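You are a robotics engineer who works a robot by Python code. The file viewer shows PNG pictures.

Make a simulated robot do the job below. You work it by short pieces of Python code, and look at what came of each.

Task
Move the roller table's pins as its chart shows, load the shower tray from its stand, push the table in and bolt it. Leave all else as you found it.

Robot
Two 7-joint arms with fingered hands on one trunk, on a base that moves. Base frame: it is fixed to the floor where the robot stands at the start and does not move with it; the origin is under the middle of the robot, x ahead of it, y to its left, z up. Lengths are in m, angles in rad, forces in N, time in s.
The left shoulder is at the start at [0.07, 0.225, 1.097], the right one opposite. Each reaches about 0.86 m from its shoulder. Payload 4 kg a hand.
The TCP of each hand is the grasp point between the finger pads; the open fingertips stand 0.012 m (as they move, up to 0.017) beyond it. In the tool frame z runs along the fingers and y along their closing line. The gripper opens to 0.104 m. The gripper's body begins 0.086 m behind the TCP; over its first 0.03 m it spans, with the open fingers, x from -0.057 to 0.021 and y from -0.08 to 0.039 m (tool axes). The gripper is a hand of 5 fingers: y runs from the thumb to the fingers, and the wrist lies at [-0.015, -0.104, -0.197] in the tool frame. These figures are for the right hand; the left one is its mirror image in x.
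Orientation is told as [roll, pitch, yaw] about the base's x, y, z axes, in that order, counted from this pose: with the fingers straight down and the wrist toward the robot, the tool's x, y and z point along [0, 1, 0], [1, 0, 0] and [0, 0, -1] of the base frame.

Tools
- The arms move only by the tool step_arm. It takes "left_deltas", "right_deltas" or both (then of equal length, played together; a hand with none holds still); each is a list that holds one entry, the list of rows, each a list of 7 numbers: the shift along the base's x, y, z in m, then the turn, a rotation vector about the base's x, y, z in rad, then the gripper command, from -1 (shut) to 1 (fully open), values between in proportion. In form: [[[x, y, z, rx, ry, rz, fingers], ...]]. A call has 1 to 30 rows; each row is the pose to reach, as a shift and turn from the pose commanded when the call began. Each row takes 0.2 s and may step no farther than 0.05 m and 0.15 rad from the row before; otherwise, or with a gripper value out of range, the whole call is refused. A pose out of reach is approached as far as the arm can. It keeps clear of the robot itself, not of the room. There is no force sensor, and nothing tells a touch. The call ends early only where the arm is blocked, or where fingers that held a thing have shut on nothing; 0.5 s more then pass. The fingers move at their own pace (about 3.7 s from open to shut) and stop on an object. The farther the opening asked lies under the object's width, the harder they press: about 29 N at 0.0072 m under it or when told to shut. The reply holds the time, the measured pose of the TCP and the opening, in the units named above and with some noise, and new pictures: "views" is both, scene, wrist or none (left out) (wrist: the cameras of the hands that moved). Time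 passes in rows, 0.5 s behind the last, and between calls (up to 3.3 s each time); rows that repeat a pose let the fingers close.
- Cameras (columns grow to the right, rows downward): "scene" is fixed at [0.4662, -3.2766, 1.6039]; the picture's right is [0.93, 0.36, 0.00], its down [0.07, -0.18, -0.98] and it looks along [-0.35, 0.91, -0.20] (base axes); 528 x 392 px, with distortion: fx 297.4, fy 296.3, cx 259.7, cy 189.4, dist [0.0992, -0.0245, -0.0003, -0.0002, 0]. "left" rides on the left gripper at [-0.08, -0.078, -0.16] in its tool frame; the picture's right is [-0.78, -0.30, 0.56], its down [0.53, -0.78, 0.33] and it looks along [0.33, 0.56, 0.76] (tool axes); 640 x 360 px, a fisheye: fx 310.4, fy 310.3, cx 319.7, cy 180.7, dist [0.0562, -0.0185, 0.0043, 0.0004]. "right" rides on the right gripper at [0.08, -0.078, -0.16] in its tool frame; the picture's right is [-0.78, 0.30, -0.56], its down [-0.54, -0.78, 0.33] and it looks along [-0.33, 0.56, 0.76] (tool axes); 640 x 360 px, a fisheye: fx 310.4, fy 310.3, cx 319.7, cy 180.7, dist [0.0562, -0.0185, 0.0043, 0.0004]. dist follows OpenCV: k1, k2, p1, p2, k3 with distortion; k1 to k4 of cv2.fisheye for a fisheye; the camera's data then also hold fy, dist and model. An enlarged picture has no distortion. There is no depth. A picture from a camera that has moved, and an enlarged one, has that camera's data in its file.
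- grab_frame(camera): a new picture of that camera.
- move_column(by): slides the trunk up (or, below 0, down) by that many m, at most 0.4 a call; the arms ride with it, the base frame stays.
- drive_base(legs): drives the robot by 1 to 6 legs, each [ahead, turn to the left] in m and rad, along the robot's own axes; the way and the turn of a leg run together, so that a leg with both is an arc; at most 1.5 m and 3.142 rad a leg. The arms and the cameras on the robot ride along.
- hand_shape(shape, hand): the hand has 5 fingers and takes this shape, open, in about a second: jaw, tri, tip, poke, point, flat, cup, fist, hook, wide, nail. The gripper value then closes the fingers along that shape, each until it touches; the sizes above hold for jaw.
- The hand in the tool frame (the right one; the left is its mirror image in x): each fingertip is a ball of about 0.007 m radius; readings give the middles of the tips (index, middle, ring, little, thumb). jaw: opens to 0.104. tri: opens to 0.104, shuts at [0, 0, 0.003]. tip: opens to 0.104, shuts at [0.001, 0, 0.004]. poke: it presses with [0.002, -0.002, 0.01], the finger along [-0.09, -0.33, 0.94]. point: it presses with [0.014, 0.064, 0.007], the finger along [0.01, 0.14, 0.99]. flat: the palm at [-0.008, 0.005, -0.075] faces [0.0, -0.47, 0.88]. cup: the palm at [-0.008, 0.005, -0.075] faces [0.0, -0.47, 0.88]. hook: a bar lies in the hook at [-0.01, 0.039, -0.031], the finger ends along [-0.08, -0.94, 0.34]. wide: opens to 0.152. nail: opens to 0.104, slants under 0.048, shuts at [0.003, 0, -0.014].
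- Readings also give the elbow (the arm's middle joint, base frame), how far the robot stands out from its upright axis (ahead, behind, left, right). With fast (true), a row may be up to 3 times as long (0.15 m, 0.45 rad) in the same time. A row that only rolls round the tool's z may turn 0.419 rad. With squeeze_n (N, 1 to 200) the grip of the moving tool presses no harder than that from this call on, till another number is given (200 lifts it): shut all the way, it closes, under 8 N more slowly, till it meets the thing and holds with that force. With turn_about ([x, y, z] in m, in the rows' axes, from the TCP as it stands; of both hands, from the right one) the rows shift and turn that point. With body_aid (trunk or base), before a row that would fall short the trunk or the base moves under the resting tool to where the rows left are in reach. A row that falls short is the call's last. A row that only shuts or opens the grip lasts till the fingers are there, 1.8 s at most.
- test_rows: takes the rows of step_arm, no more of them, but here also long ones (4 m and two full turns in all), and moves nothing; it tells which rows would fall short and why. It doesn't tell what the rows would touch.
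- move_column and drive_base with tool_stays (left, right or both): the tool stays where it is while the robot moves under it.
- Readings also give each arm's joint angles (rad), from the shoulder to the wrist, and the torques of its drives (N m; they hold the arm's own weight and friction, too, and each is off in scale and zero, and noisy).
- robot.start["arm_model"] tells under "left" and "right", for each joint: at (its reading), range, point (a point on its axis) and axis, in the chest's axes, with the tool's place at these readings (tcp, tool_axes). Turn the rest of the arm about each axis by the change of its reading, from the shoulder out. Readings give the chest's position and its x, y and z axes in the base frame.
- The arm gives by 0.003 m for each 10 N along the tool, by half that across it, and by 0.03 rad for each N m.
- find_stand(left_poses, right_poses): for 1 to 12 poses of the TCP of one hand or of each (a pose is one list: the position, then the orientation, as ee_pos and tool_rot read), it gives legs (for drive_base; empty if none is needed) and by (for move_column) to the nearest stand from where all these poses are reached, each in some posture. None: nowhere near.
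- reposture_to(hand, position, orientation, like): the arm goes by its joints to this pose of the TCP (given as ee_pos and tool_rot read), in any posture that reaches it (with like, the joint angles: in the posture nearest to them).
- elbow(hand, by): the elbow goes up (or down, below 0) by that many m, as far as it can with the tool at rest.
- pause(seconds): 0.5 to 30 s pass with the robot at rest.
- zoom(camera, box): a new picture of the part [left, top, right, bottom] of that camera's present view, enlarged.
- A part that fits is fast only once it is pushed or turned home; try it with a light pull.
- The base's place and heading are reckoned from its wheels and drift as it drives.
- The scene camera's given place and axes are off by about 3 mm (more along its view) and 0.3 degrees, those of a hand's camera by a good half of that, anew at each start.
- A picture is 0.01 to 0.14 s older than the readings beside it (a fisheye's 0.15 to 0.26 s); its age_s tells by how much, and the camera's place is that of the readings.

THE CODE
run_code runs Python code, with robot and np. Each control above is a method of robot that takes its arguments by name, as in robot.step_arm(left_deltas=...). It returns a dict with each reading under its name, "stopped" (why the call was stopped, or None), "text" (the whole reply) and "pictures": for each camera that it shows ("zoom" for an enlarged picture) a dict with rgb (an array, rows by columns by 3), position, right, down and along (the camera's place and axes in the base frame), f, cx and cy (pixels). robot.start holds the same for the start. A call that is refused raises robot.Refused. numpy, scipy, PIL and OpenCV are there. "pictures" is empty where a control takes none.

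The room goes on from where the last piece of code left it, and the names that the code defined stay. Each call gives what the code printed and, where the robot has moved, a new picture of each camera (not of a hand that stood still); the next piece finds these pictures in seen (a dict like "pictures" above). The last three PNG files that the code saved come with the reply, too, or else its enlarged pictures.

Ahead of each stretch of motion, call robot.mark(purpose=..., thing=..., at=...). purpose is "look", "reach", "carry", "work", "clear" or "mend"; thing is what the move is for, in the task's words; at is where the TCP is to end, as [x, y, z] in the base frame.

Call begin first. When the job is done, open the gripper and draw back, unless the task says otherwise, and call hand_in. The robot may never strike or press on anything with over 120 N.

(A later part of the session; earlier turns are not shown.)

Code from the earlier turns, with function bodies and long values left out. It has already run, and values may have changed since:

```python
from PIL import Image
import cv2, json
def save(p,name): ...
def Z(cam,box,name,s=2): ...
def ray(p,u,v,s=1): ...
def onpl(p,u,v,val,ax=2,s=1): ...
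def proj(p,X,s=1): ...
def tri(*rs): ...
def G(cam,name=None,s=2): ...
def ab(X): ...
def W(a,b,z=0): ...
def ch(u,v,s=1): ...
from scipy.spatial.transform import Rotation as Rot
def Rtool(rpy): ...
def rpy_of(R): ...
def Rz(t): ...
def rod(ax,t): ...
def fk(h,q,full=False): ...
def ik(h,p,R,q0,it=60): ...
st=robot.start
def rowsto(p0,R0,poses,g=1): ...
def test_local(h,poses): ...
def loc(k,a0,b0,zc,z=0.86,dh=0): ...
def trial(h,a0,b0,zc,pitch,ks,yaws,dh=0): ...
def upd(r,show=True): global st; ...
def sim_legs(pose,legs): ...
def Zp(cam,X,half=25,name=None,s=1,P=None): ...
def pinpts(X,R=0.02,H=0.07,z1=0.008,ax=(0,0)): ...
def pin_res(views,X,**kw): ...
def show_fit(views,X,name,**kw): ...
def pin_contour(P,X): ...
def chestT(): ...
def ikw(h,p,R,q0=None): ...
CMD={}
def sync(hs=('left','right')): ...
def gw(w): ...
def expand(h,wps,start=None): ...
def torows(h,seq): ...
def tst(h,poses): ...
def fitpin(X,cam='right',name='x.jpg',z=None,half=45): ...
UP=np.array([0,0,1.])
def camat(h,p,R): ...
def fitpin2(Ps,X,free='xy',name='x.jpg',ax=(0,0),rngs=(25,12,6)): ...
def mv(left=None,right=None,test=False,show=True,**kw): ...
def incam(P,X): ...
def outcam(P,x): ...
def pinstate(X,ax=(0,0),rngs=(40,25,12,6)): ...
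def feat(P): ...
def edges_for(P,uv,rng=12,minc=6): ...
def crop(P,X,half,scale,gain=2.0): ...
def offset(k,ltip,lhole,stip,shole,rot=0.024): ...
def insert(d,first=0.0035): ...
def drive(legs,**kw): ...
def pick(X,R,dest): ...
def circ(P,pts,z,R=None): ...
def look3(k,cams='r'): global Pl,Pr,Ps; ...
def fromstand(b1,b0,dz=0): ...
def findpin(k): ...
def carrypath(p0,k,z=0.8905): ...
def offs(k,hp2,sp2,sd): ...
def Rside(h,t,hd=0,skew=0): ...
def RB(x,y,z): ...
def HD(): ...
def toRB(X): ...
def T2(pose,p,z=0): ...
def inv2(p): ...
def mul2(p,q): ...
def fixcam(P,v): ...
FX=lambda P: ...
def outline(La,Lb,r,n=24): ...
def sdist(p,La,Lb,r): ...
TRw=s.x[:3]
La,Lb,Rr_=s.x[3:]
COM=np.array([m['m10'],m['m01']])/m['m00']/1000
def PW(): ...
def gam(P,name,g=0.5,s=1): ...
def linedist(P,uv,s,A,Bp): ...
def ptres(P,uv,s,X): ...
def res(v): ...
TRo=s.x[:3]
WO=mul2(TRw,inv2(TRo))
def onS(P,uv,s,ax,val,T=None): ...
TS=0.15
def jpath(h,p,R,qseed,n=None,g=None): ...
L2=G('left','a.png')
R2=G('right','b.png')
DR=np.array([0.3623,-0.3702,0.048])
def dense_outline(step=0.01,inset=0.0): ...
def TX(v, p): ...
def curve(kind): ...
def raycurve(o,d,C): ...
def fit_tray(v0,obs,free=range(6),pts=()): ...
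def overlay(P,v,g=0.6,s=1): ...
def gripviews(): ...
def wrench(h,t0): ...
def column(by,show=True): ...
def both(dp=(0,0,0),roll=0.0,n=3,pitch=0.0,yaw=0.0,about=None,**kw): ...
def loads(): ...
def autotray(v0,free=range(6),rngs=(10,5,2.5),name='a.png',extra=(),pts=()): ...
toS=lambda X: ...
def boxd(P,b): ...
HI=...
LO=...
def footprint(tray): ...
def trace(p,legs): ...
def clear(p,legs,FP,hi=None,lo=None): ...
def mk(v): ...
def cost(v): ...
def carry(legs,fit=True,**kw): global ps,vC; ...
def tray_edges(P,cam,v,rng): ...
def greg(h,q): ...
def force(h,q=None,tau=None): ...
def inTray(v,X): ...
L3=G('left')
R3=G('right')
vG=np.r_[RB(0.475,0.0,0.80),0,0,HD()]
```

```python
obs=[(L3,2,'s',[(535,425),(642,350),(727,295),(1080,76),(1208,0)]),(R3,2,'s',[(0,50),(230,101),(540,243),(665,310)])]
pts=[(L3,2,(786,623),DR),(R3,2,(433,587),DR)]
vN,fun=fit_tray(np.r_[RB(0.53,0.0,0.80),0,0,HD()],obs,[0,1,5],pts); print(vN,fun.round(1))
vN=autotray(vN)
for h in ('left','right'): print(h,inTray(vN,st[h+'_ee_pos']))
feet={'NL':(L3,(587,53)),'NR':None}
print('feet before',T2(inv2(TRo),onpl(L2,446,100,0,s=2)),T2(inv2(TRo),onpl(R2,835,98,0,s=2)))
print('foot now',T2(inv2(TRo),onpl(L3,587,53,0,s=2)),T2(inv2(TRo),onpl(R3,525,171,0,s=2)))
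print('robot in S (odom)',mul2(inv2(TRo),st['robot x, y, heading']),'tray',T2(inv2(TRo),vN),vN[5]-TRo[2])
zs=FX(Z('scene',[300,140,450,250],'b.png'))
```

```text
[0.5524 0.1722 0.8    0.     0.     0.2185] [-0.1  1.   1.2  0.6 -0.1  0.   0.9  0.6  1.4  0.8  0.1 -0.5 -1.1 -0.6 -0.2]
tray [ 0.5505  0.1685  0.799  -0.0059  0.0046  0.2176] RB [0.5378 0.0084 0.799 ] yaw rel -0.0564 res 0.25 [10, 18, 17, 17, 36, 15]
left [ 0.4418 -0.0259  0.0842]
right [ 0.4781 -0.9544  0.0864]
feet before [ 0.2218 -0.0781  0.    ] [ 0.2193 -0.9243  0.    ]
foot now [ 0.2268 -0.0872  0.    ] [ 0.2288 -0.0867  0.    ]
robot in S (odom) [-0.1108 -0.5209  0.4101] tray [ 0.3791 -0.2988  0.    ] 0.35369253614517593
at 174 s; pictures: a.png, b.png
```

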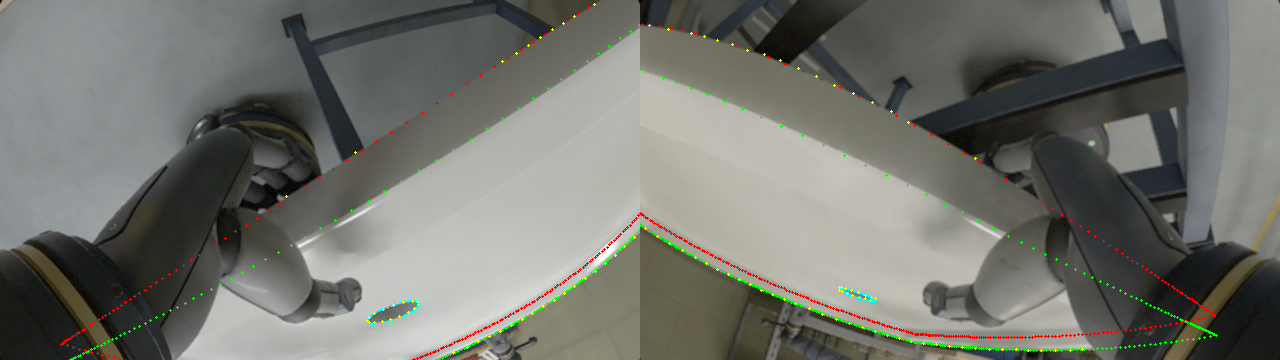

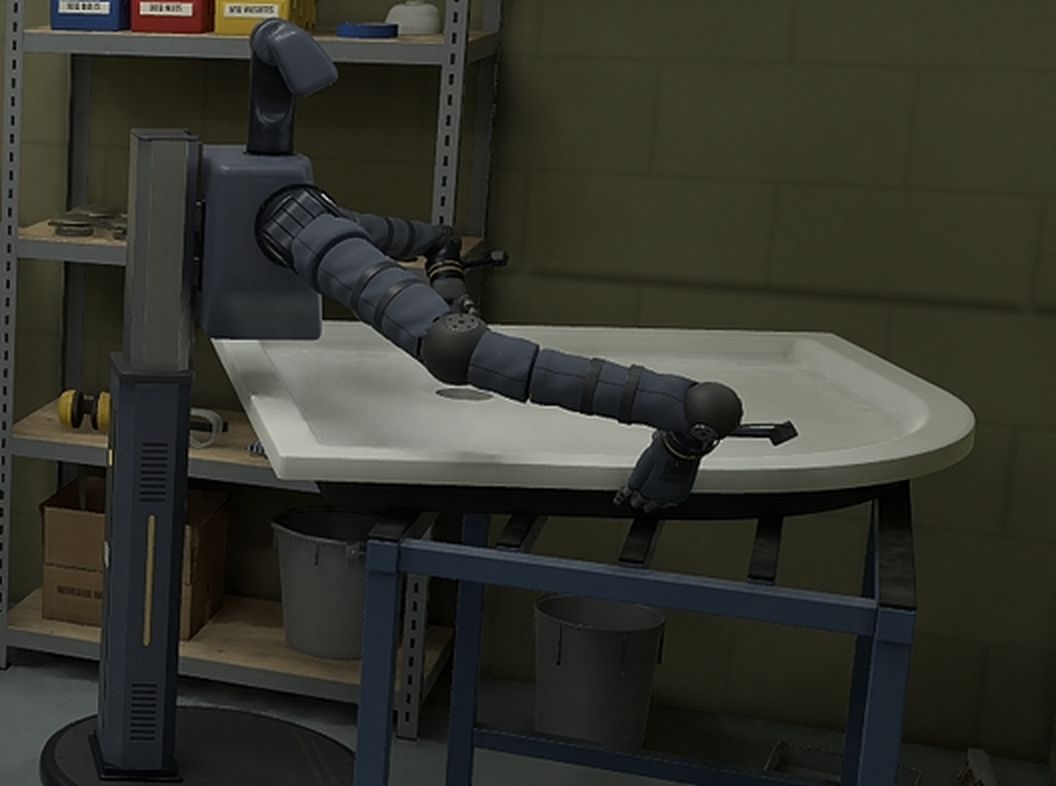

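```python
robot.mark(purpose='mend',thing='shower tray',at=list(map(float,TX(vN,[COM[0]+0.009,-0.052,0.083]))))
drive([[0.055,-0.045]])
vN=autotray(vN)
for h in ('left','right'): print(h,inTray(vN,st[h+'_ee_pos']))
```

```text
stopped None t 175.8 base [0.0861, 0.0271, 0.226] chest [0.0889, 0.0263, 1.1576]
left [0.4777, 0.5961, 0.8813] [-0.04, 1.421, 1.767] w 0.056 q [0.962, 1.079, -0.962, 0.74, 2.054, -1.719, 1.168] el [0.1871, 0.5684, 1.0687] tau [12.67, 12.73, 3.77, 2.54, 0.82, -0.1, -0.05]
right [0.6765, -0.317, 0.8924] [-1.063, 1.435, -2.446] w 0.0561 q [0.876, 1.014, -0.675, 0.672, 1.901, -1.901, 1.279] el [0.4153, -0.41, 1.0524] tau [10.72, 11.12, 3.61, 1.94, 0.97, -0.28, 0.16]
tray [ 0.5427  0.173   0.8022  0.0002 -0.0032  0.1981] RB [0.4777 0.0399 0.8022] yaw rel -0.0279 res 0.26 [12, 18, 15, 21, 34, 15]
left [ 0.5193 -0.0482  0.0789]
right [ 0.5345 -0.9826  0.0902]
at 176 s; pictures: scene, right, left, a.png
```

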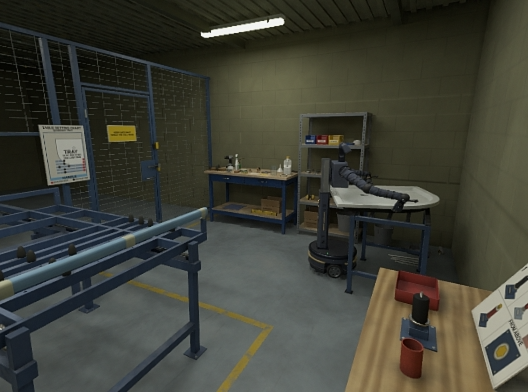

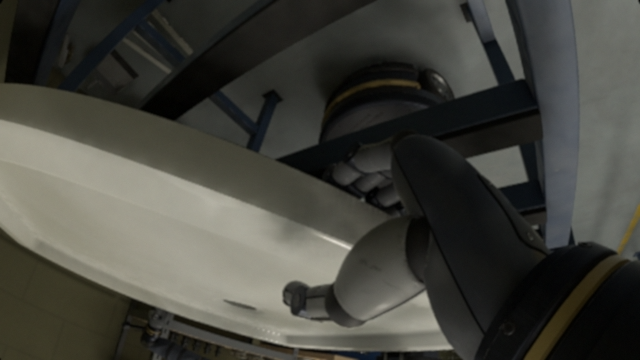

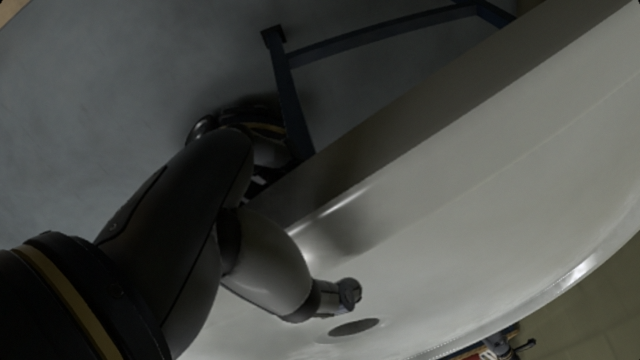

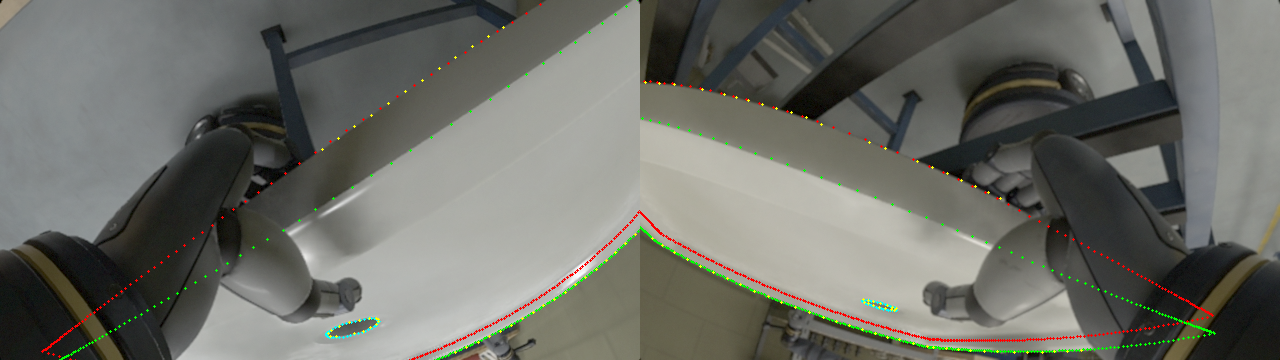

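```python
import inspect
P=G('scene'); Image.fromarray(P['rgb']).resize((1584,1176),Image.LANCZOS).save('s.png')
vN=autotray(vN,rngs=(10,5,2.5))
for h in ('left','right'): print(h,inTray(vN,st[h+'_ee_pos']))
print(st['text'])
print(robot.start['text'])
```

```text
tray [ 0.5419  0.1727  0.8023  0.0003 -0.003   0.1999] RB [0.4768 0.0398 0.8023] yaw rel -0.0261 res 0.22 [12, 18, 13, 21, 34, 15]
left [ 0.5209 -0.0481  0.0788]
right [ 0.5344 -0.9825  0.0901]
time: 175.8
left_ee_pos: [0.4777, 0.5961, 0.8813]
left_tool_rot: [-0.04, 1.421, 1.767]
left_gripper_width: 0.056
left_shape: jaw
left_fingertips: [[-0.0067, 0.0349, 0.0042], [0.0106, 0.0347, 0.0043], [0.0282, 0.0343, 0.0004], [0.0422, 0.0366, -0.0115], [0.0008, -0.0361, 0.0027]]
left_joint angles: [0.962, 1.079, -0.962, 0.74, 2.054, -1.719, 1.168]
left_joint torques: [12.67, 12.73, 3.77, 2.54, 0.82, -0.1, -0.05]
left_elbow: [0.1871, 0.5684, 1.0687]
right_ee_pos: [0.6765, -0.317, 0.8924]
right_tool_rot: [-1.063, 1.435, -2.446]
right_gripper_width: 0.0561
right_shape: jaw
right_fingertips: [[0.0053, 0.0354, 0.0043], [-0.0108, 0.035, 0.0032], [-0.0268, 0.035, 0.0005], [-0.0423, 0.0441, -0.0137], [-0.0001, -0.0355, 0.0025]]
right_joint angles: [0.876, 1.014, -0.675, 0.672, 1.901, -1.901, 1.279]
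right_joint torques: [10.72, 11.12, 3.61, 1.94, 0.97, -0.28, 0.16]
right_elbow: [0.4153, -0.41, 1.0524]
trunk travel left (down, up): [-0.652, 0.288]
robot x, y, heading: [0.0861, 0.0271, 0.226]
stands out: [0.538, 0.27, 0.707, 0.716]
chest position: [0.0889, 0.0263, 1.1576]
chest axes: [[0.9746, 0.2239, 0.0012], [-0.2239, 0.9746, 0.0001], [-0.0011, -0.0004, 1.0]]
time: 0.0
left_ee_pos: [0.551, 0.1705, 1.0537]
left_tool_rot: [0.0, 0.002, 0.0]
left_gripper_width: 0.1039
left_shape: jaw
left_fingertips: [[-0.0062, 0.0586, 0.0019], [0.0101, 0.0595, 0.0044], [0.0283, 0.0604, 0.0001], [0.043, 0.0565, -0.0189], [0.0002, -0.0593, 0.0021]]
left_joint angles: [1.316, 0.576, -0.71, 1.888, 0.911, -1.97, 0.846]
left_joint torques: [16.21, 1.08, 4.47, 1.72, -0.66, 0.44, 0.01]
left_elbow: [0.3515, 0.3919, 1.042]
right_ee_pos: [0.5485, -0.2678, 1.006]
right_tool_rot: [0.0, 0.0, -0.001]
right_gripper_width: 0.1036
right_shape: jaw
right_fingertips: [[0.0055, 0.0577, 0.0034], [-0.0114, 0.0589, 0.0049], [-0.0271, 0.059, 0.0005], [-0.0424, 0.0567, -0.0192], [-0.0002, -0.0592, 0.0019]]
right_joint angles: [1.276, 0.962, -0.843, 1.948, -2.059, 1.646, -2.365]
right_joint torques: [12.22, 3.56, 5.55, -0.09, -0.37, -0.23, 0.15]
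right_elbow: [0.2655, -0.4852, 1.0498]
trunk travel left (down, up): [-0.592, 0.348]
robot x, y, heading: [0.0022, 0.0023, -0.002]
stands out: [0.627, 0.27, 0.472, 0.567]
chest position: [0.0002, 0.0007, 1.0973]
chest axes: [[1.0, 0.0, -0.0002], [0.0, 1.0, 0.0], [0.0002, 0.0, 1.0]]
at 176 s; pictures: s.png, a.png
```

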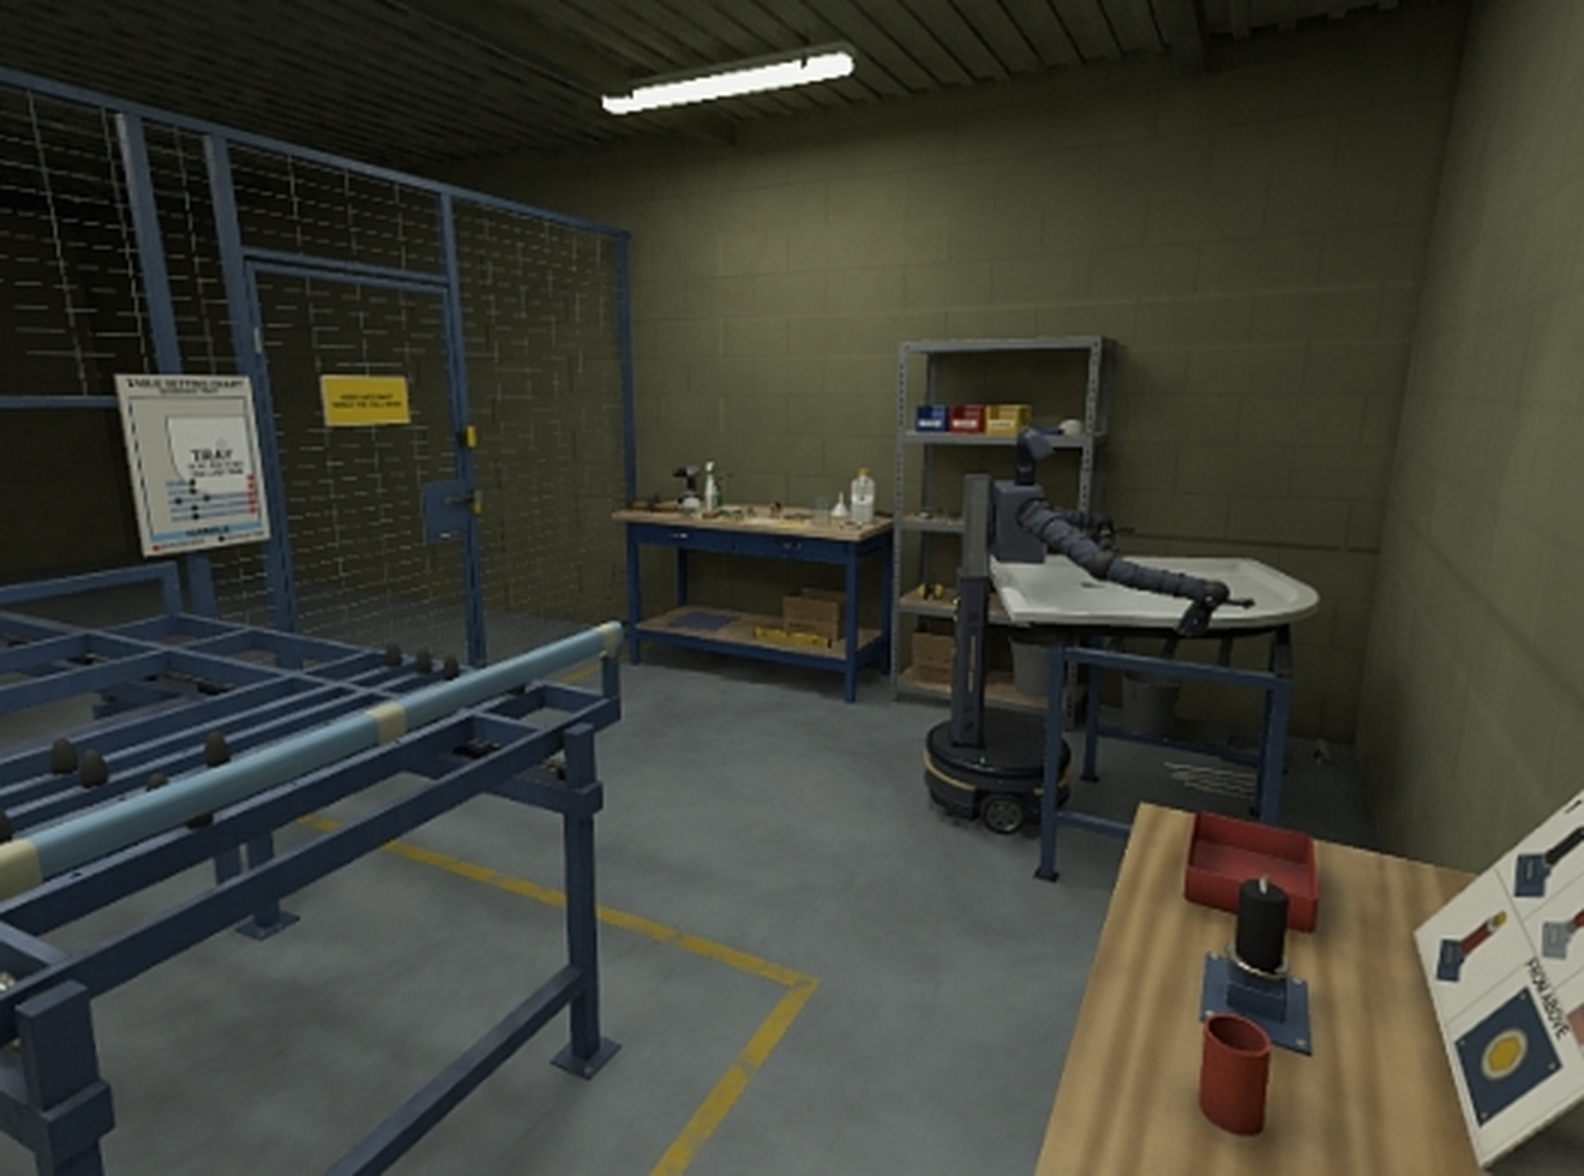

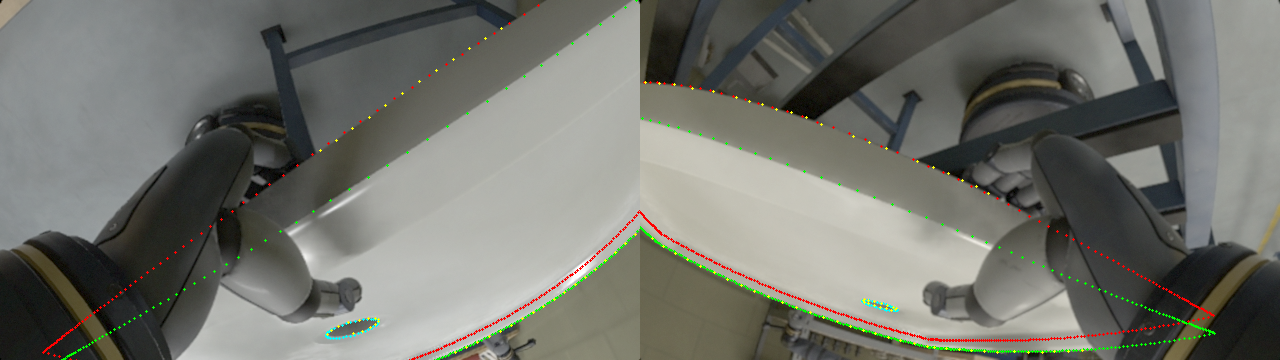

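```python
print(TRo,WO,TRw,HI,LO)
Pa=Z('scene',[290,100,400,260],'a.png')
Pb=Z('right',[180,280,520,360],'b.png')
Pc=Z('left',[0,0,240,200],'c.png')
```

```text
[ 0.2154  0.5159 -0.1361] [-0.021   0.0079  0.0184] [ 0.1849  0.5277 -0.1177] {'wall': (1.17, 2, -4, 2), 'shelf': (-0.83, 0.07, 0.41, 1), 'bench': (-2.5, -0.93, 0.22, 1), 'table': (-2.45, -0.615, -3.5, -2.05), 'wood': (0.56, 1.2, -3.5, -1.85)} {'barR': (0.2, 0.84, -0.935, -0.893), 'barL': (0.2, 0.84, -0.08, -0.04), 'wood': (0.56, 1.2, -3.5, -1.85), 'shelf': (-0.83, 0.07, 0.41, 1), 'wall': (1.17, 2, -4, 2), 'bench': (-2.5, -0.93, 0.22, 1)}
at 176 s; pictures: a.png, b.png, c.png
```

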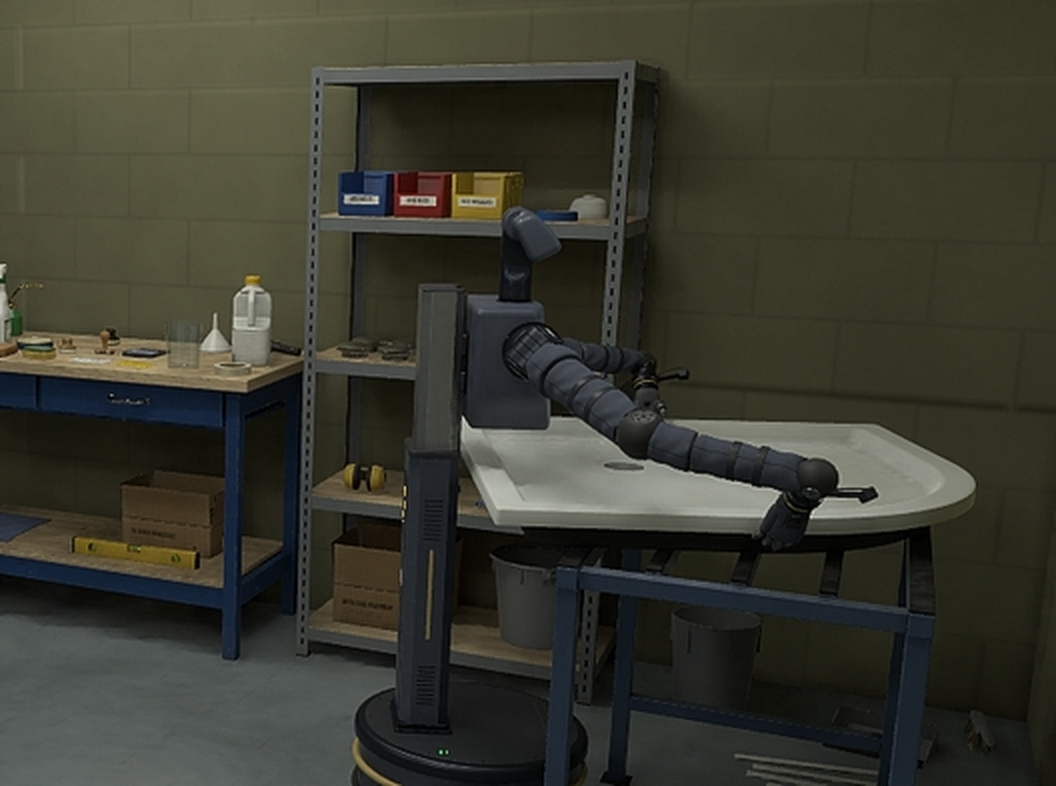

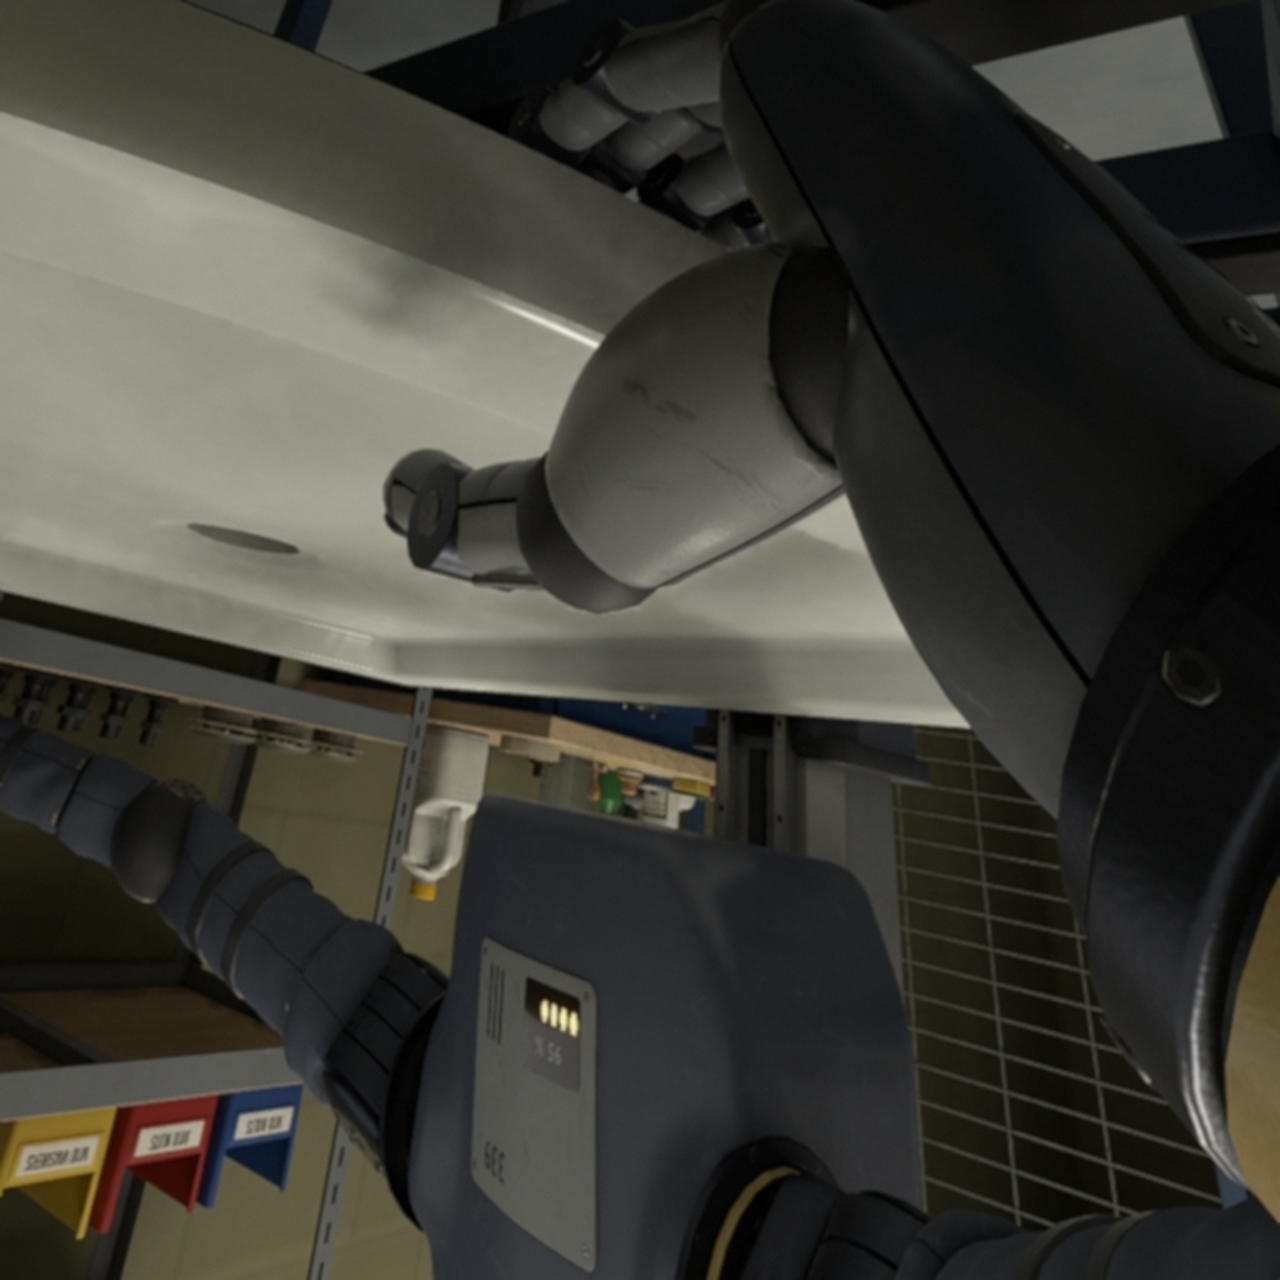

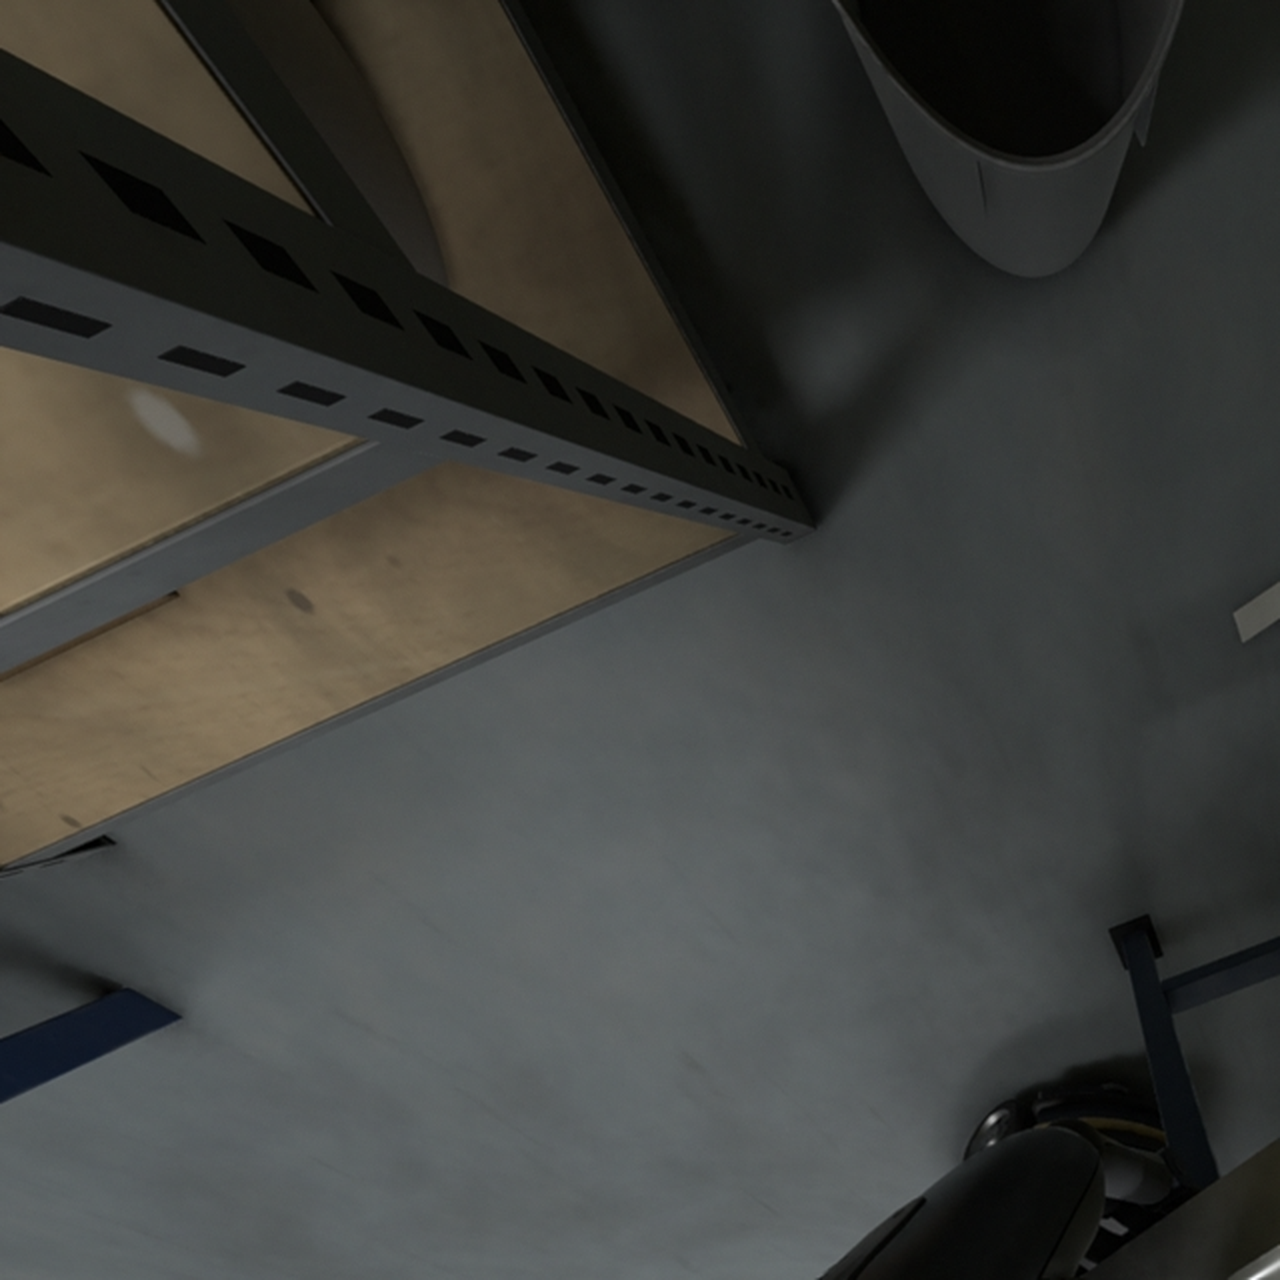

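```python
print(Pc['rgb'].shape, Pc['position'])
def fl(P,u,v,z=0,s=2):
    return onpl(P,(u/s-0.25,v/s-0.25),z)
try:
    for n_,(u,v) in dict(post=(817,527),post2=(113,841),leg=(1140,940),bench=(180,1017)).items():
        X=onpl(Pc,u/2,v/2,0.0); print(n_,X,'RB',toRB(X),'S',T2(inv2(TRo),X[:2]))
except Exception as e: print(e)
print('cam RB',toRB(Pc['position']),'S',T2(inv2(TRo),np.array(Pc['position'])[:2]))
```

```text
(640, 640, 3) [0.5209 0.7557 0.9823]
post [0.3521 0.8963 0.    ] RB [0.454  0.7875 0.    ] S [0.0839 0.3954 0.    ]
post2 [-0.4969  1.0232  0.    ] RB [-0.345   1.1014  0.    ] S [-0.7745  0.4059  0.    ]
leg [0.4367 0.397  0.    ] RB [0.4246 0.2819 0.    ] S [ 0.2354 -0.0879  0.    ]
bench [-0.7044  0.9099  0.    ] RB [-0.5726  1.0375  0.    ] S [-0.9647  0.2656  0.    ]
cam RB [0.587  0.6126 0.9823] S [0.2702 0.279  0.    ]
at 176 s; pictures: none, as the robot has not moved
```

```python
vT=np.r_[vN[:2],0.80,0,0,vN[5]]
GP={'left':TX(vT,[COM[0]+0.009,-0.052,0.083]),'right':TX(vT,[COM[0]+0.009,-Lb+0.053,0.083])}
for h in GP: print(h,toRB(GP[h]),toRB(CMD[h][0]),Rot.from_matrix(Rside(h,TS,vT[5])@CMD[h][1].T).as_rotvec(),CMD[h][2])
robot.mark(purpose='mend',thing='shower tray',at=GP['right'].tolist())
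mv(**{h:[(GP[h],Rside(h,TS,vT[5]),None,3)] for h in GP})
tau0={h:np.array(st[h+'_joint torques']) for h in GP}
print({h:force(h)[0] for h in GP})
mv(**{h:[(GP[h],Rside(h,TS,vT[5]),-1,2)] for h in GP})
loads(); print({h:force(h)[0] for h in GP})
vC=autotray(vN)
for h in GP: print(h,inTray(vC,st[h+'_ee_pos']),st[h+'_fingertips'])
```

```text
left [0.4969 0.4632 0.883 ] [0.5091 0.4668 0.8813] [-0.001   0.0059 -0.0358] 0.05769230769230771
right [ 0.4735 -0.4321  0.883 ] [ 0.4983 -0.4676  0.8924] [-0.0594 -0.1323  0.021 ] 0.05769230769230771
176.9 left [0.4685, 0.588, 0.8834] err [ 1.9 -1.9  0.4] rerr [-0.     0.005 -0.003] w 0.056 q [0.942, 1.103, -0.96, 0.792, 2.061, -1.731, 1.164] el [0.1797, 0.5743, 1.0687] tau [12.3, 12.08, 4.18, 2.33, 1.02, -0.31, -0.07]
176.9 right [0.6439, -0.2908, 0.8804] err [-0.5 -2.9 -2.6] rerr [-0.003 -0.003  0.008] w 0.0557 q [0.562, 1.201, -0.578, 1.143, 2.033, -1.621, 1.353] el [0.3566, -0.4536, 1.0568] tau [9.6, 12.62, 5.83, 2.78, 1.91, -0.36, 0.34]
{'left': array([ 4.3,  2.6, -2.1, -0. ,  0.5, -0.4]), 'right': array([ 1.1, -5.9, -1.6, -0.6, -0.1,  0.5])}
179.7 left [0.4673, 0.5892, 0.8832] err [ 0.7 -0.7  0.2] rerr [-0.029 -0.003 -0.005] w 0.015 q [0.941, 1.091, -0.955, 0.759, 2.075, -1.751, 1.147] el [0.181, 0.5726, 1.0689] tau [12.75, 11.58, 4.07, 2.74, 0.52, -0.25, -0.06]
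179.7 right [0.6427, -0.2907, 0.8831] err [-1.7 -2.8  0.1] rerr [ 0.026 -0.002  0.011] w 0.0168 q [0.557, 1.192, -0.571, 1.122, 2.056, -1.632, 1.333] el [0.3605, -0.4543, 1.0553] tau [8.74, 13.06, 5.17, 3.25, 1.32, -0.36, 0.4]
left RB [0.4975 0.4624 0.8832] dtau [ 0.4 -0.5 -0.1  0.4 -0.5  0.1  0. ] rot [-0.029  0.003 -0.031] fy [0.0138, 0.0036, 0.0098, 0.0354, -0.0162]
right RB [ 0.4712 -0.4344  0.8831] dtau [-0.9  0.4 -0.7  0.5 -0.6  0.   0.1] rot [ 0.025 -0.007 -0.015] fy [0.0154, 0.0037, 0.0119, 0.0363, -0.0174]
tilt -0.0009 chest [0.0906, 0.0266, 1.1578]
{'left': array([ 3. ,  2.9, -2.3, -0.4,  0.3, -0.2]), 'right': array([ 2.1, -6.6, -0.7, -0.2, -0.1,  0.5])}
tray [ 0.55    0.1724  0.8022  0.002  -0.0051  0.2232] RB [0.4846 0.0377 0.8022] yaw rel -0.0028 res 0.38 [11, 20, 14, 11, 19, 16]
left [ 0.5115 -0.0509  0.0801] [[-0.0057, 0.0138, 0.0015], [0.0117, 0.0036, 0.0025], [0.0263, 0.0098, -0.0005], [0.0432, 0.0354, -0.0124], [-0.0005, -0.0162, 0.003]]
right [ 0.4878 -0.9478  0.0819] [[0.0046, 0.0154, 0.0009], [-0.011, 0.0037, 0.0013], [-0.0268, 0.0119, -0.0016], [-0.0419, 0.0363, -0.0115], [0.0, -0.0174, 0.002]]
at 180 s; pictures: scene, right, left, a.png
```

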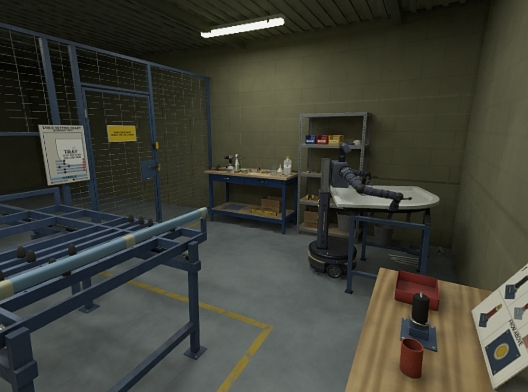

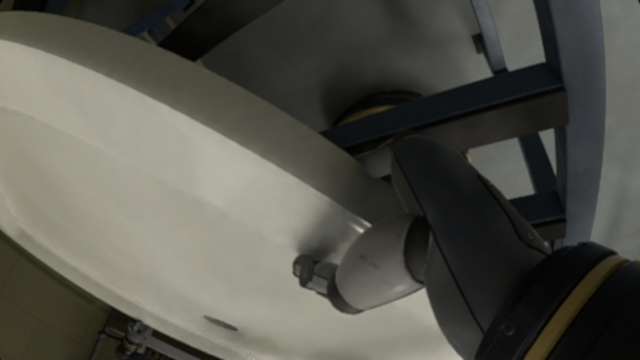

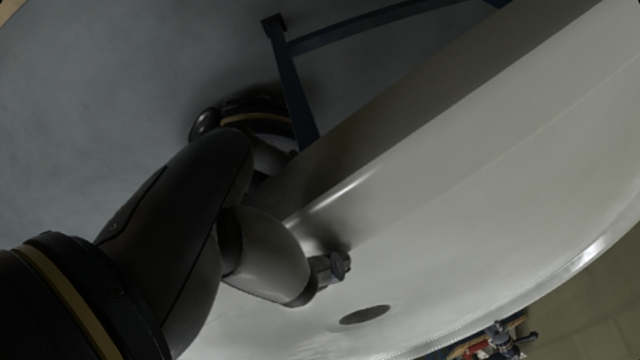

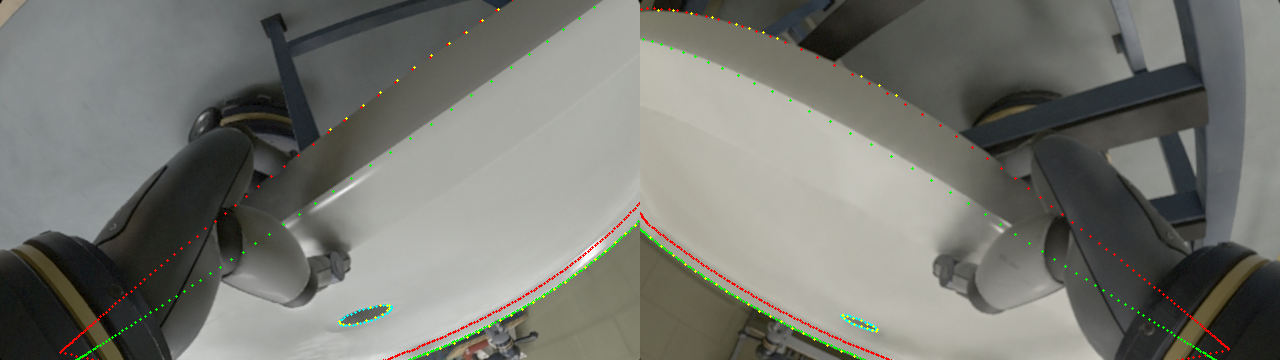

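```python
vC=autotray(vC,name=None)
for c in ('left','right'):
    Image.fromarray(overlay(G(c),vC,s=2)).save(c+'.png')
Ps=Z('scene',[320,160,450,230],'z.jpg')
```

```text
tray [ 0.5498  0.1723  0.8021  0.0022 -0.0051  0.2249] RB [0.4845 0.0376 0.8021] yaw rel -0.0011 res 0.34 [11, 20, 14, 14, 19, 16]
at 180 s; pictures: left.png, right.png
```

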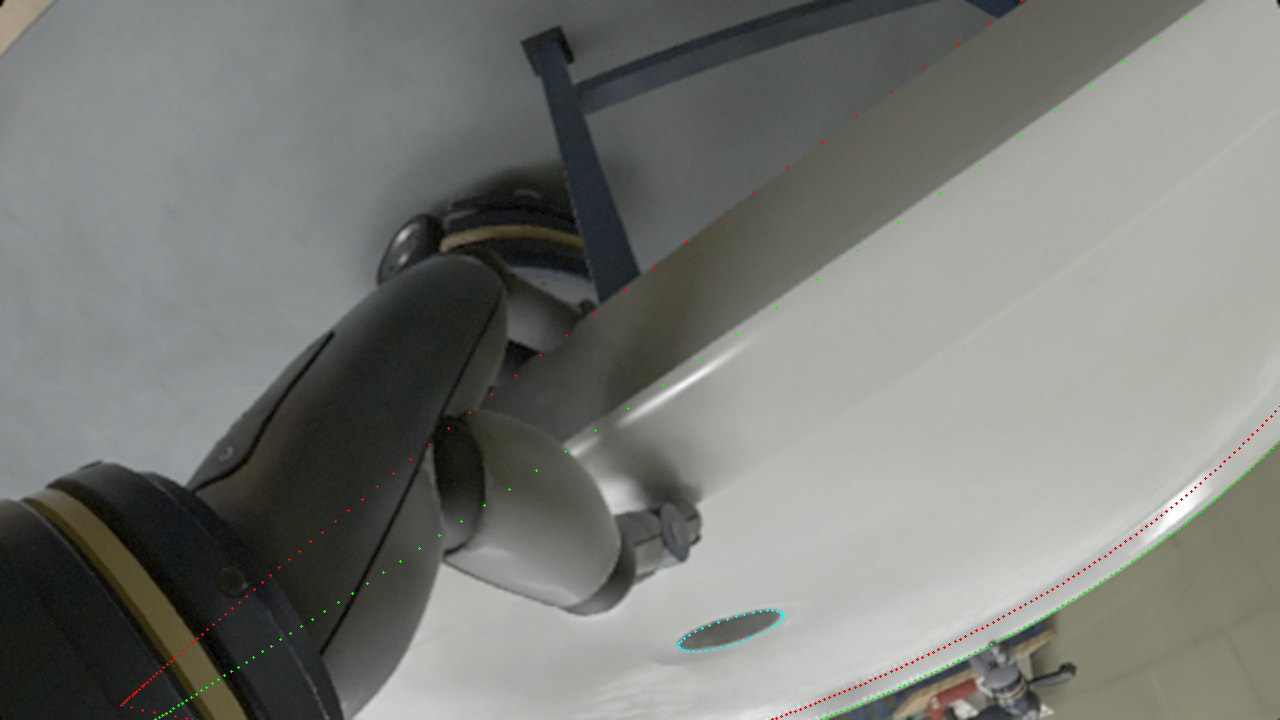

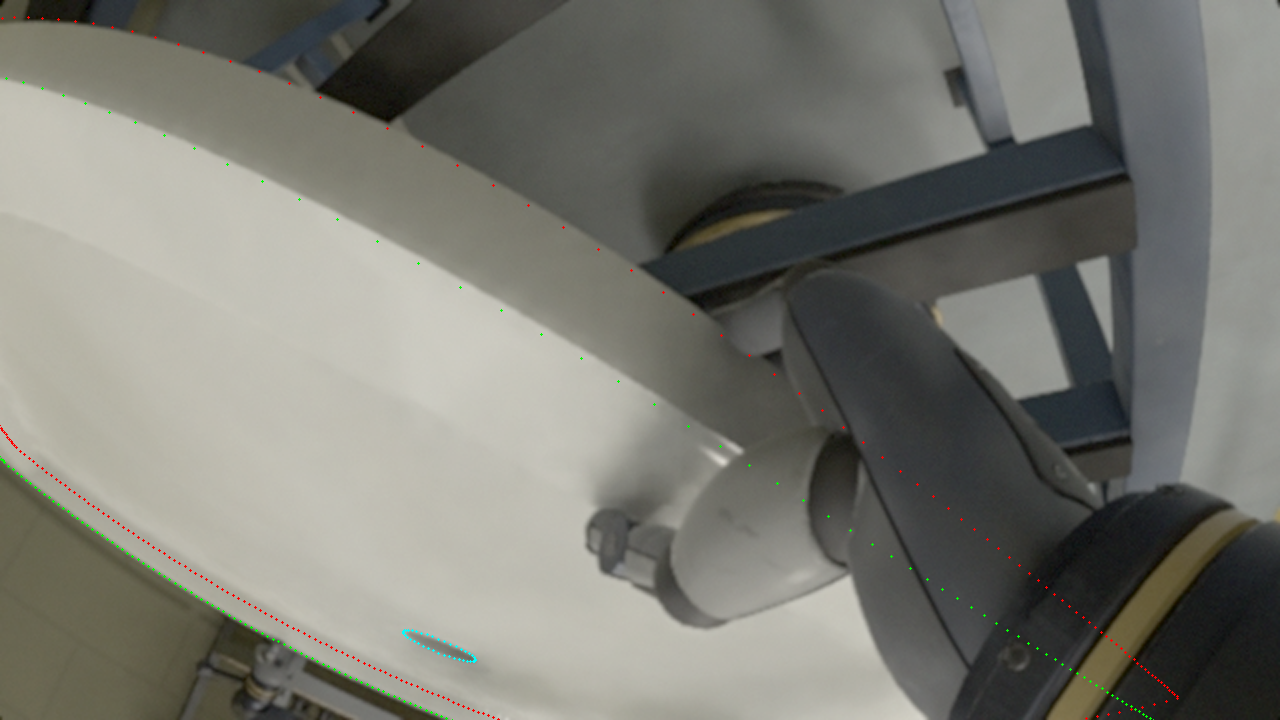

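```python
Ps=FX(Z('scene',[325,160,445,225],'z.jpg'))
def toW(X): return np.array([T2(WO,x[:2],x[2]) for x in np.atleast_2d(X)])
im=cv2.resize(np.asarray(Ps['rgb']).astype(np.uint8),None,fx=3,fy=3,interpolation=cv2.INTER_CUBIC)
for v_,col in ((vC,(0,255,0)),(vN,(255,0,0))):
    for u in proj(Ps,toW(TX(v_,curve('t'))[::8]),3): cv2.circle(im,tuple(int(x) for x in u.round()),1,col,-1)
for h,s_ in (('left',-1),('right',1)):
    p=np.array(st[h+'_ee_pos']); R=Rtool(st[h+'_tool_rot'])
    for X in (p,p+R@[-0.015*s_,-0.104,-0.197],p+R@[0.08*s_,-0.078,-0.16],st[h+'_elbow']):
        u=proj(Ps,toW(X),3)[0]; cv2.circle(im,tuple(int(x) for x in u.round()),3,(255,255,0),-1)
Image.fromarray(im).save('s.png')
```

```text
at 180 s; pictures: s.png
```

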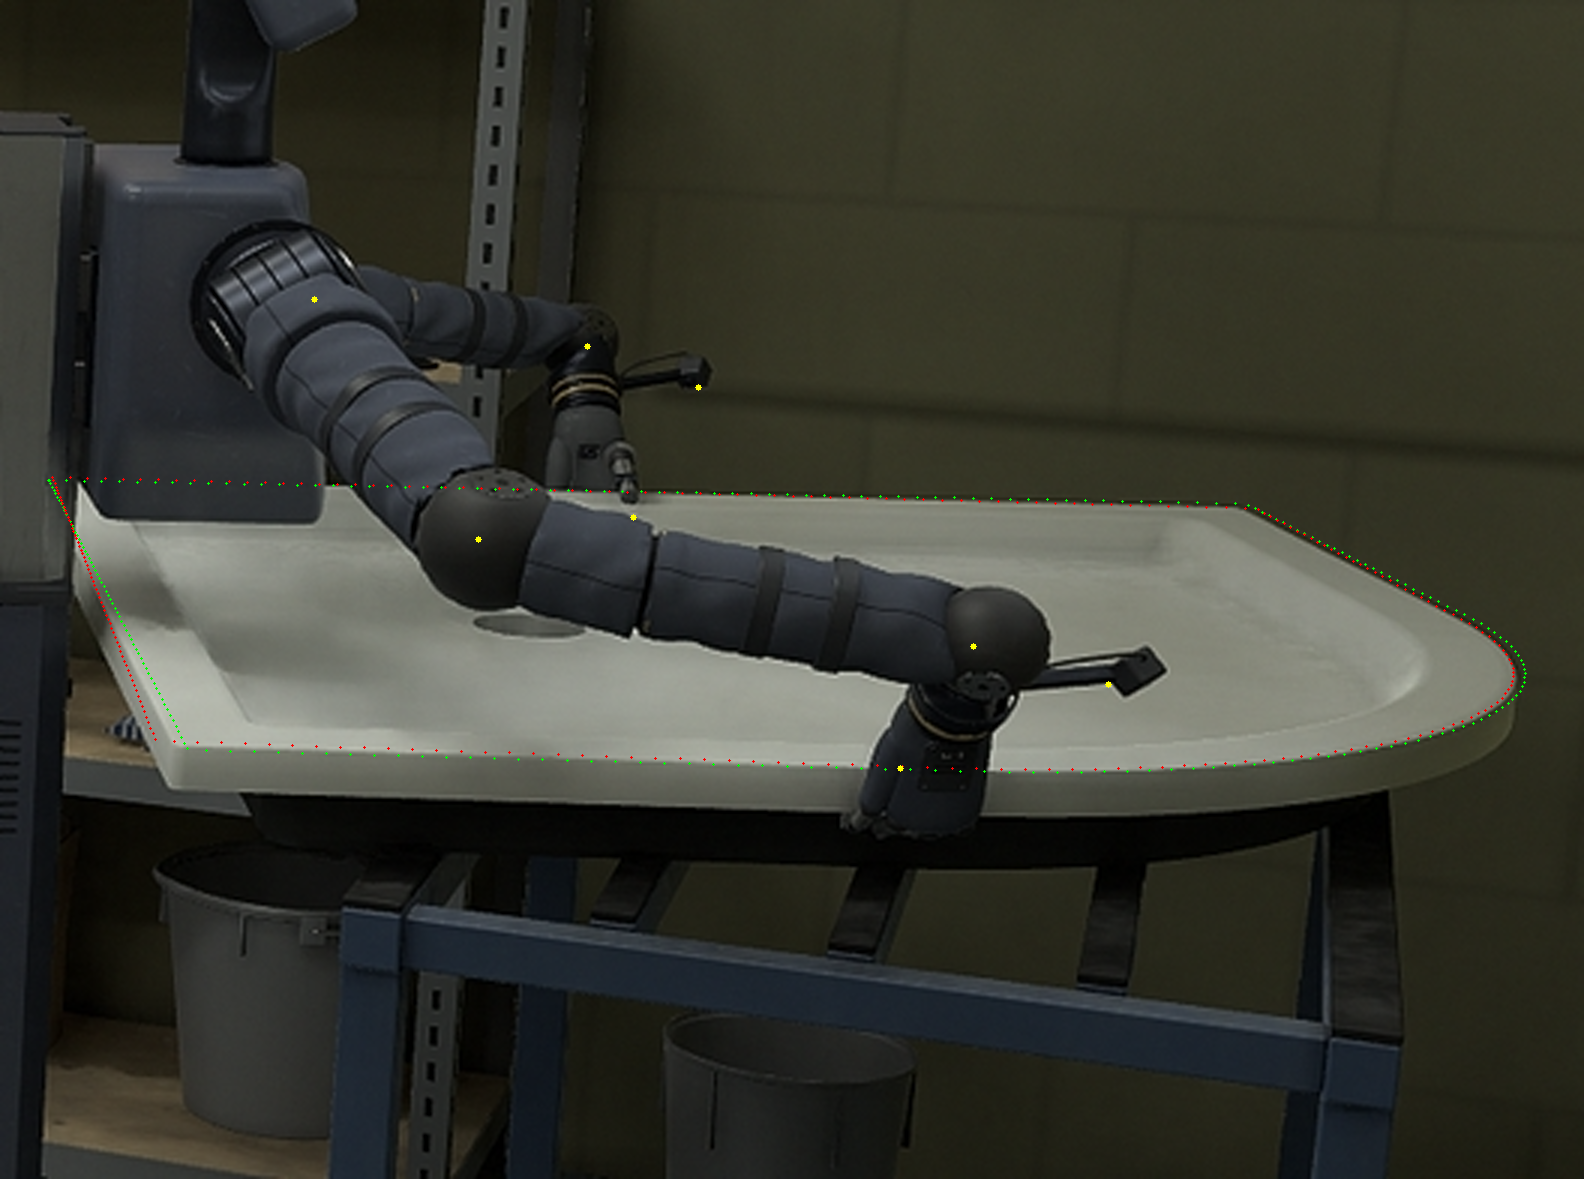

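```python
ims=[];ZP=[]
for cam,X in (('right',[0,0,0.0945]),('left',[0,-Lb,0.0945]),('right',list(DR)),('left',list(DR))):
    P=Zp(cam,TX(vC,X),half=22); ZP.append(P)
    im=overlay(P,vC,g=0.7,s=1)
    for k in 'td':
        Xs=TX(vN,curve(k))[::5]; Xs=Xs[(Xs-P['position'])@P['along']>0.02]
        for u in proj(P,Xs,1):
            if np.abs(u).max()<1e4: cv2.circle(im,tuple(int(x) for x in u.round()),1,(255,0,255),-1)
    ims.append(im)
Image.fromarray(np.vstack([np.hstack(ims[:2]),np.hstack(ims[2:])])).save('s.png')
```

```text
at 180 s; pictures: s.png
```

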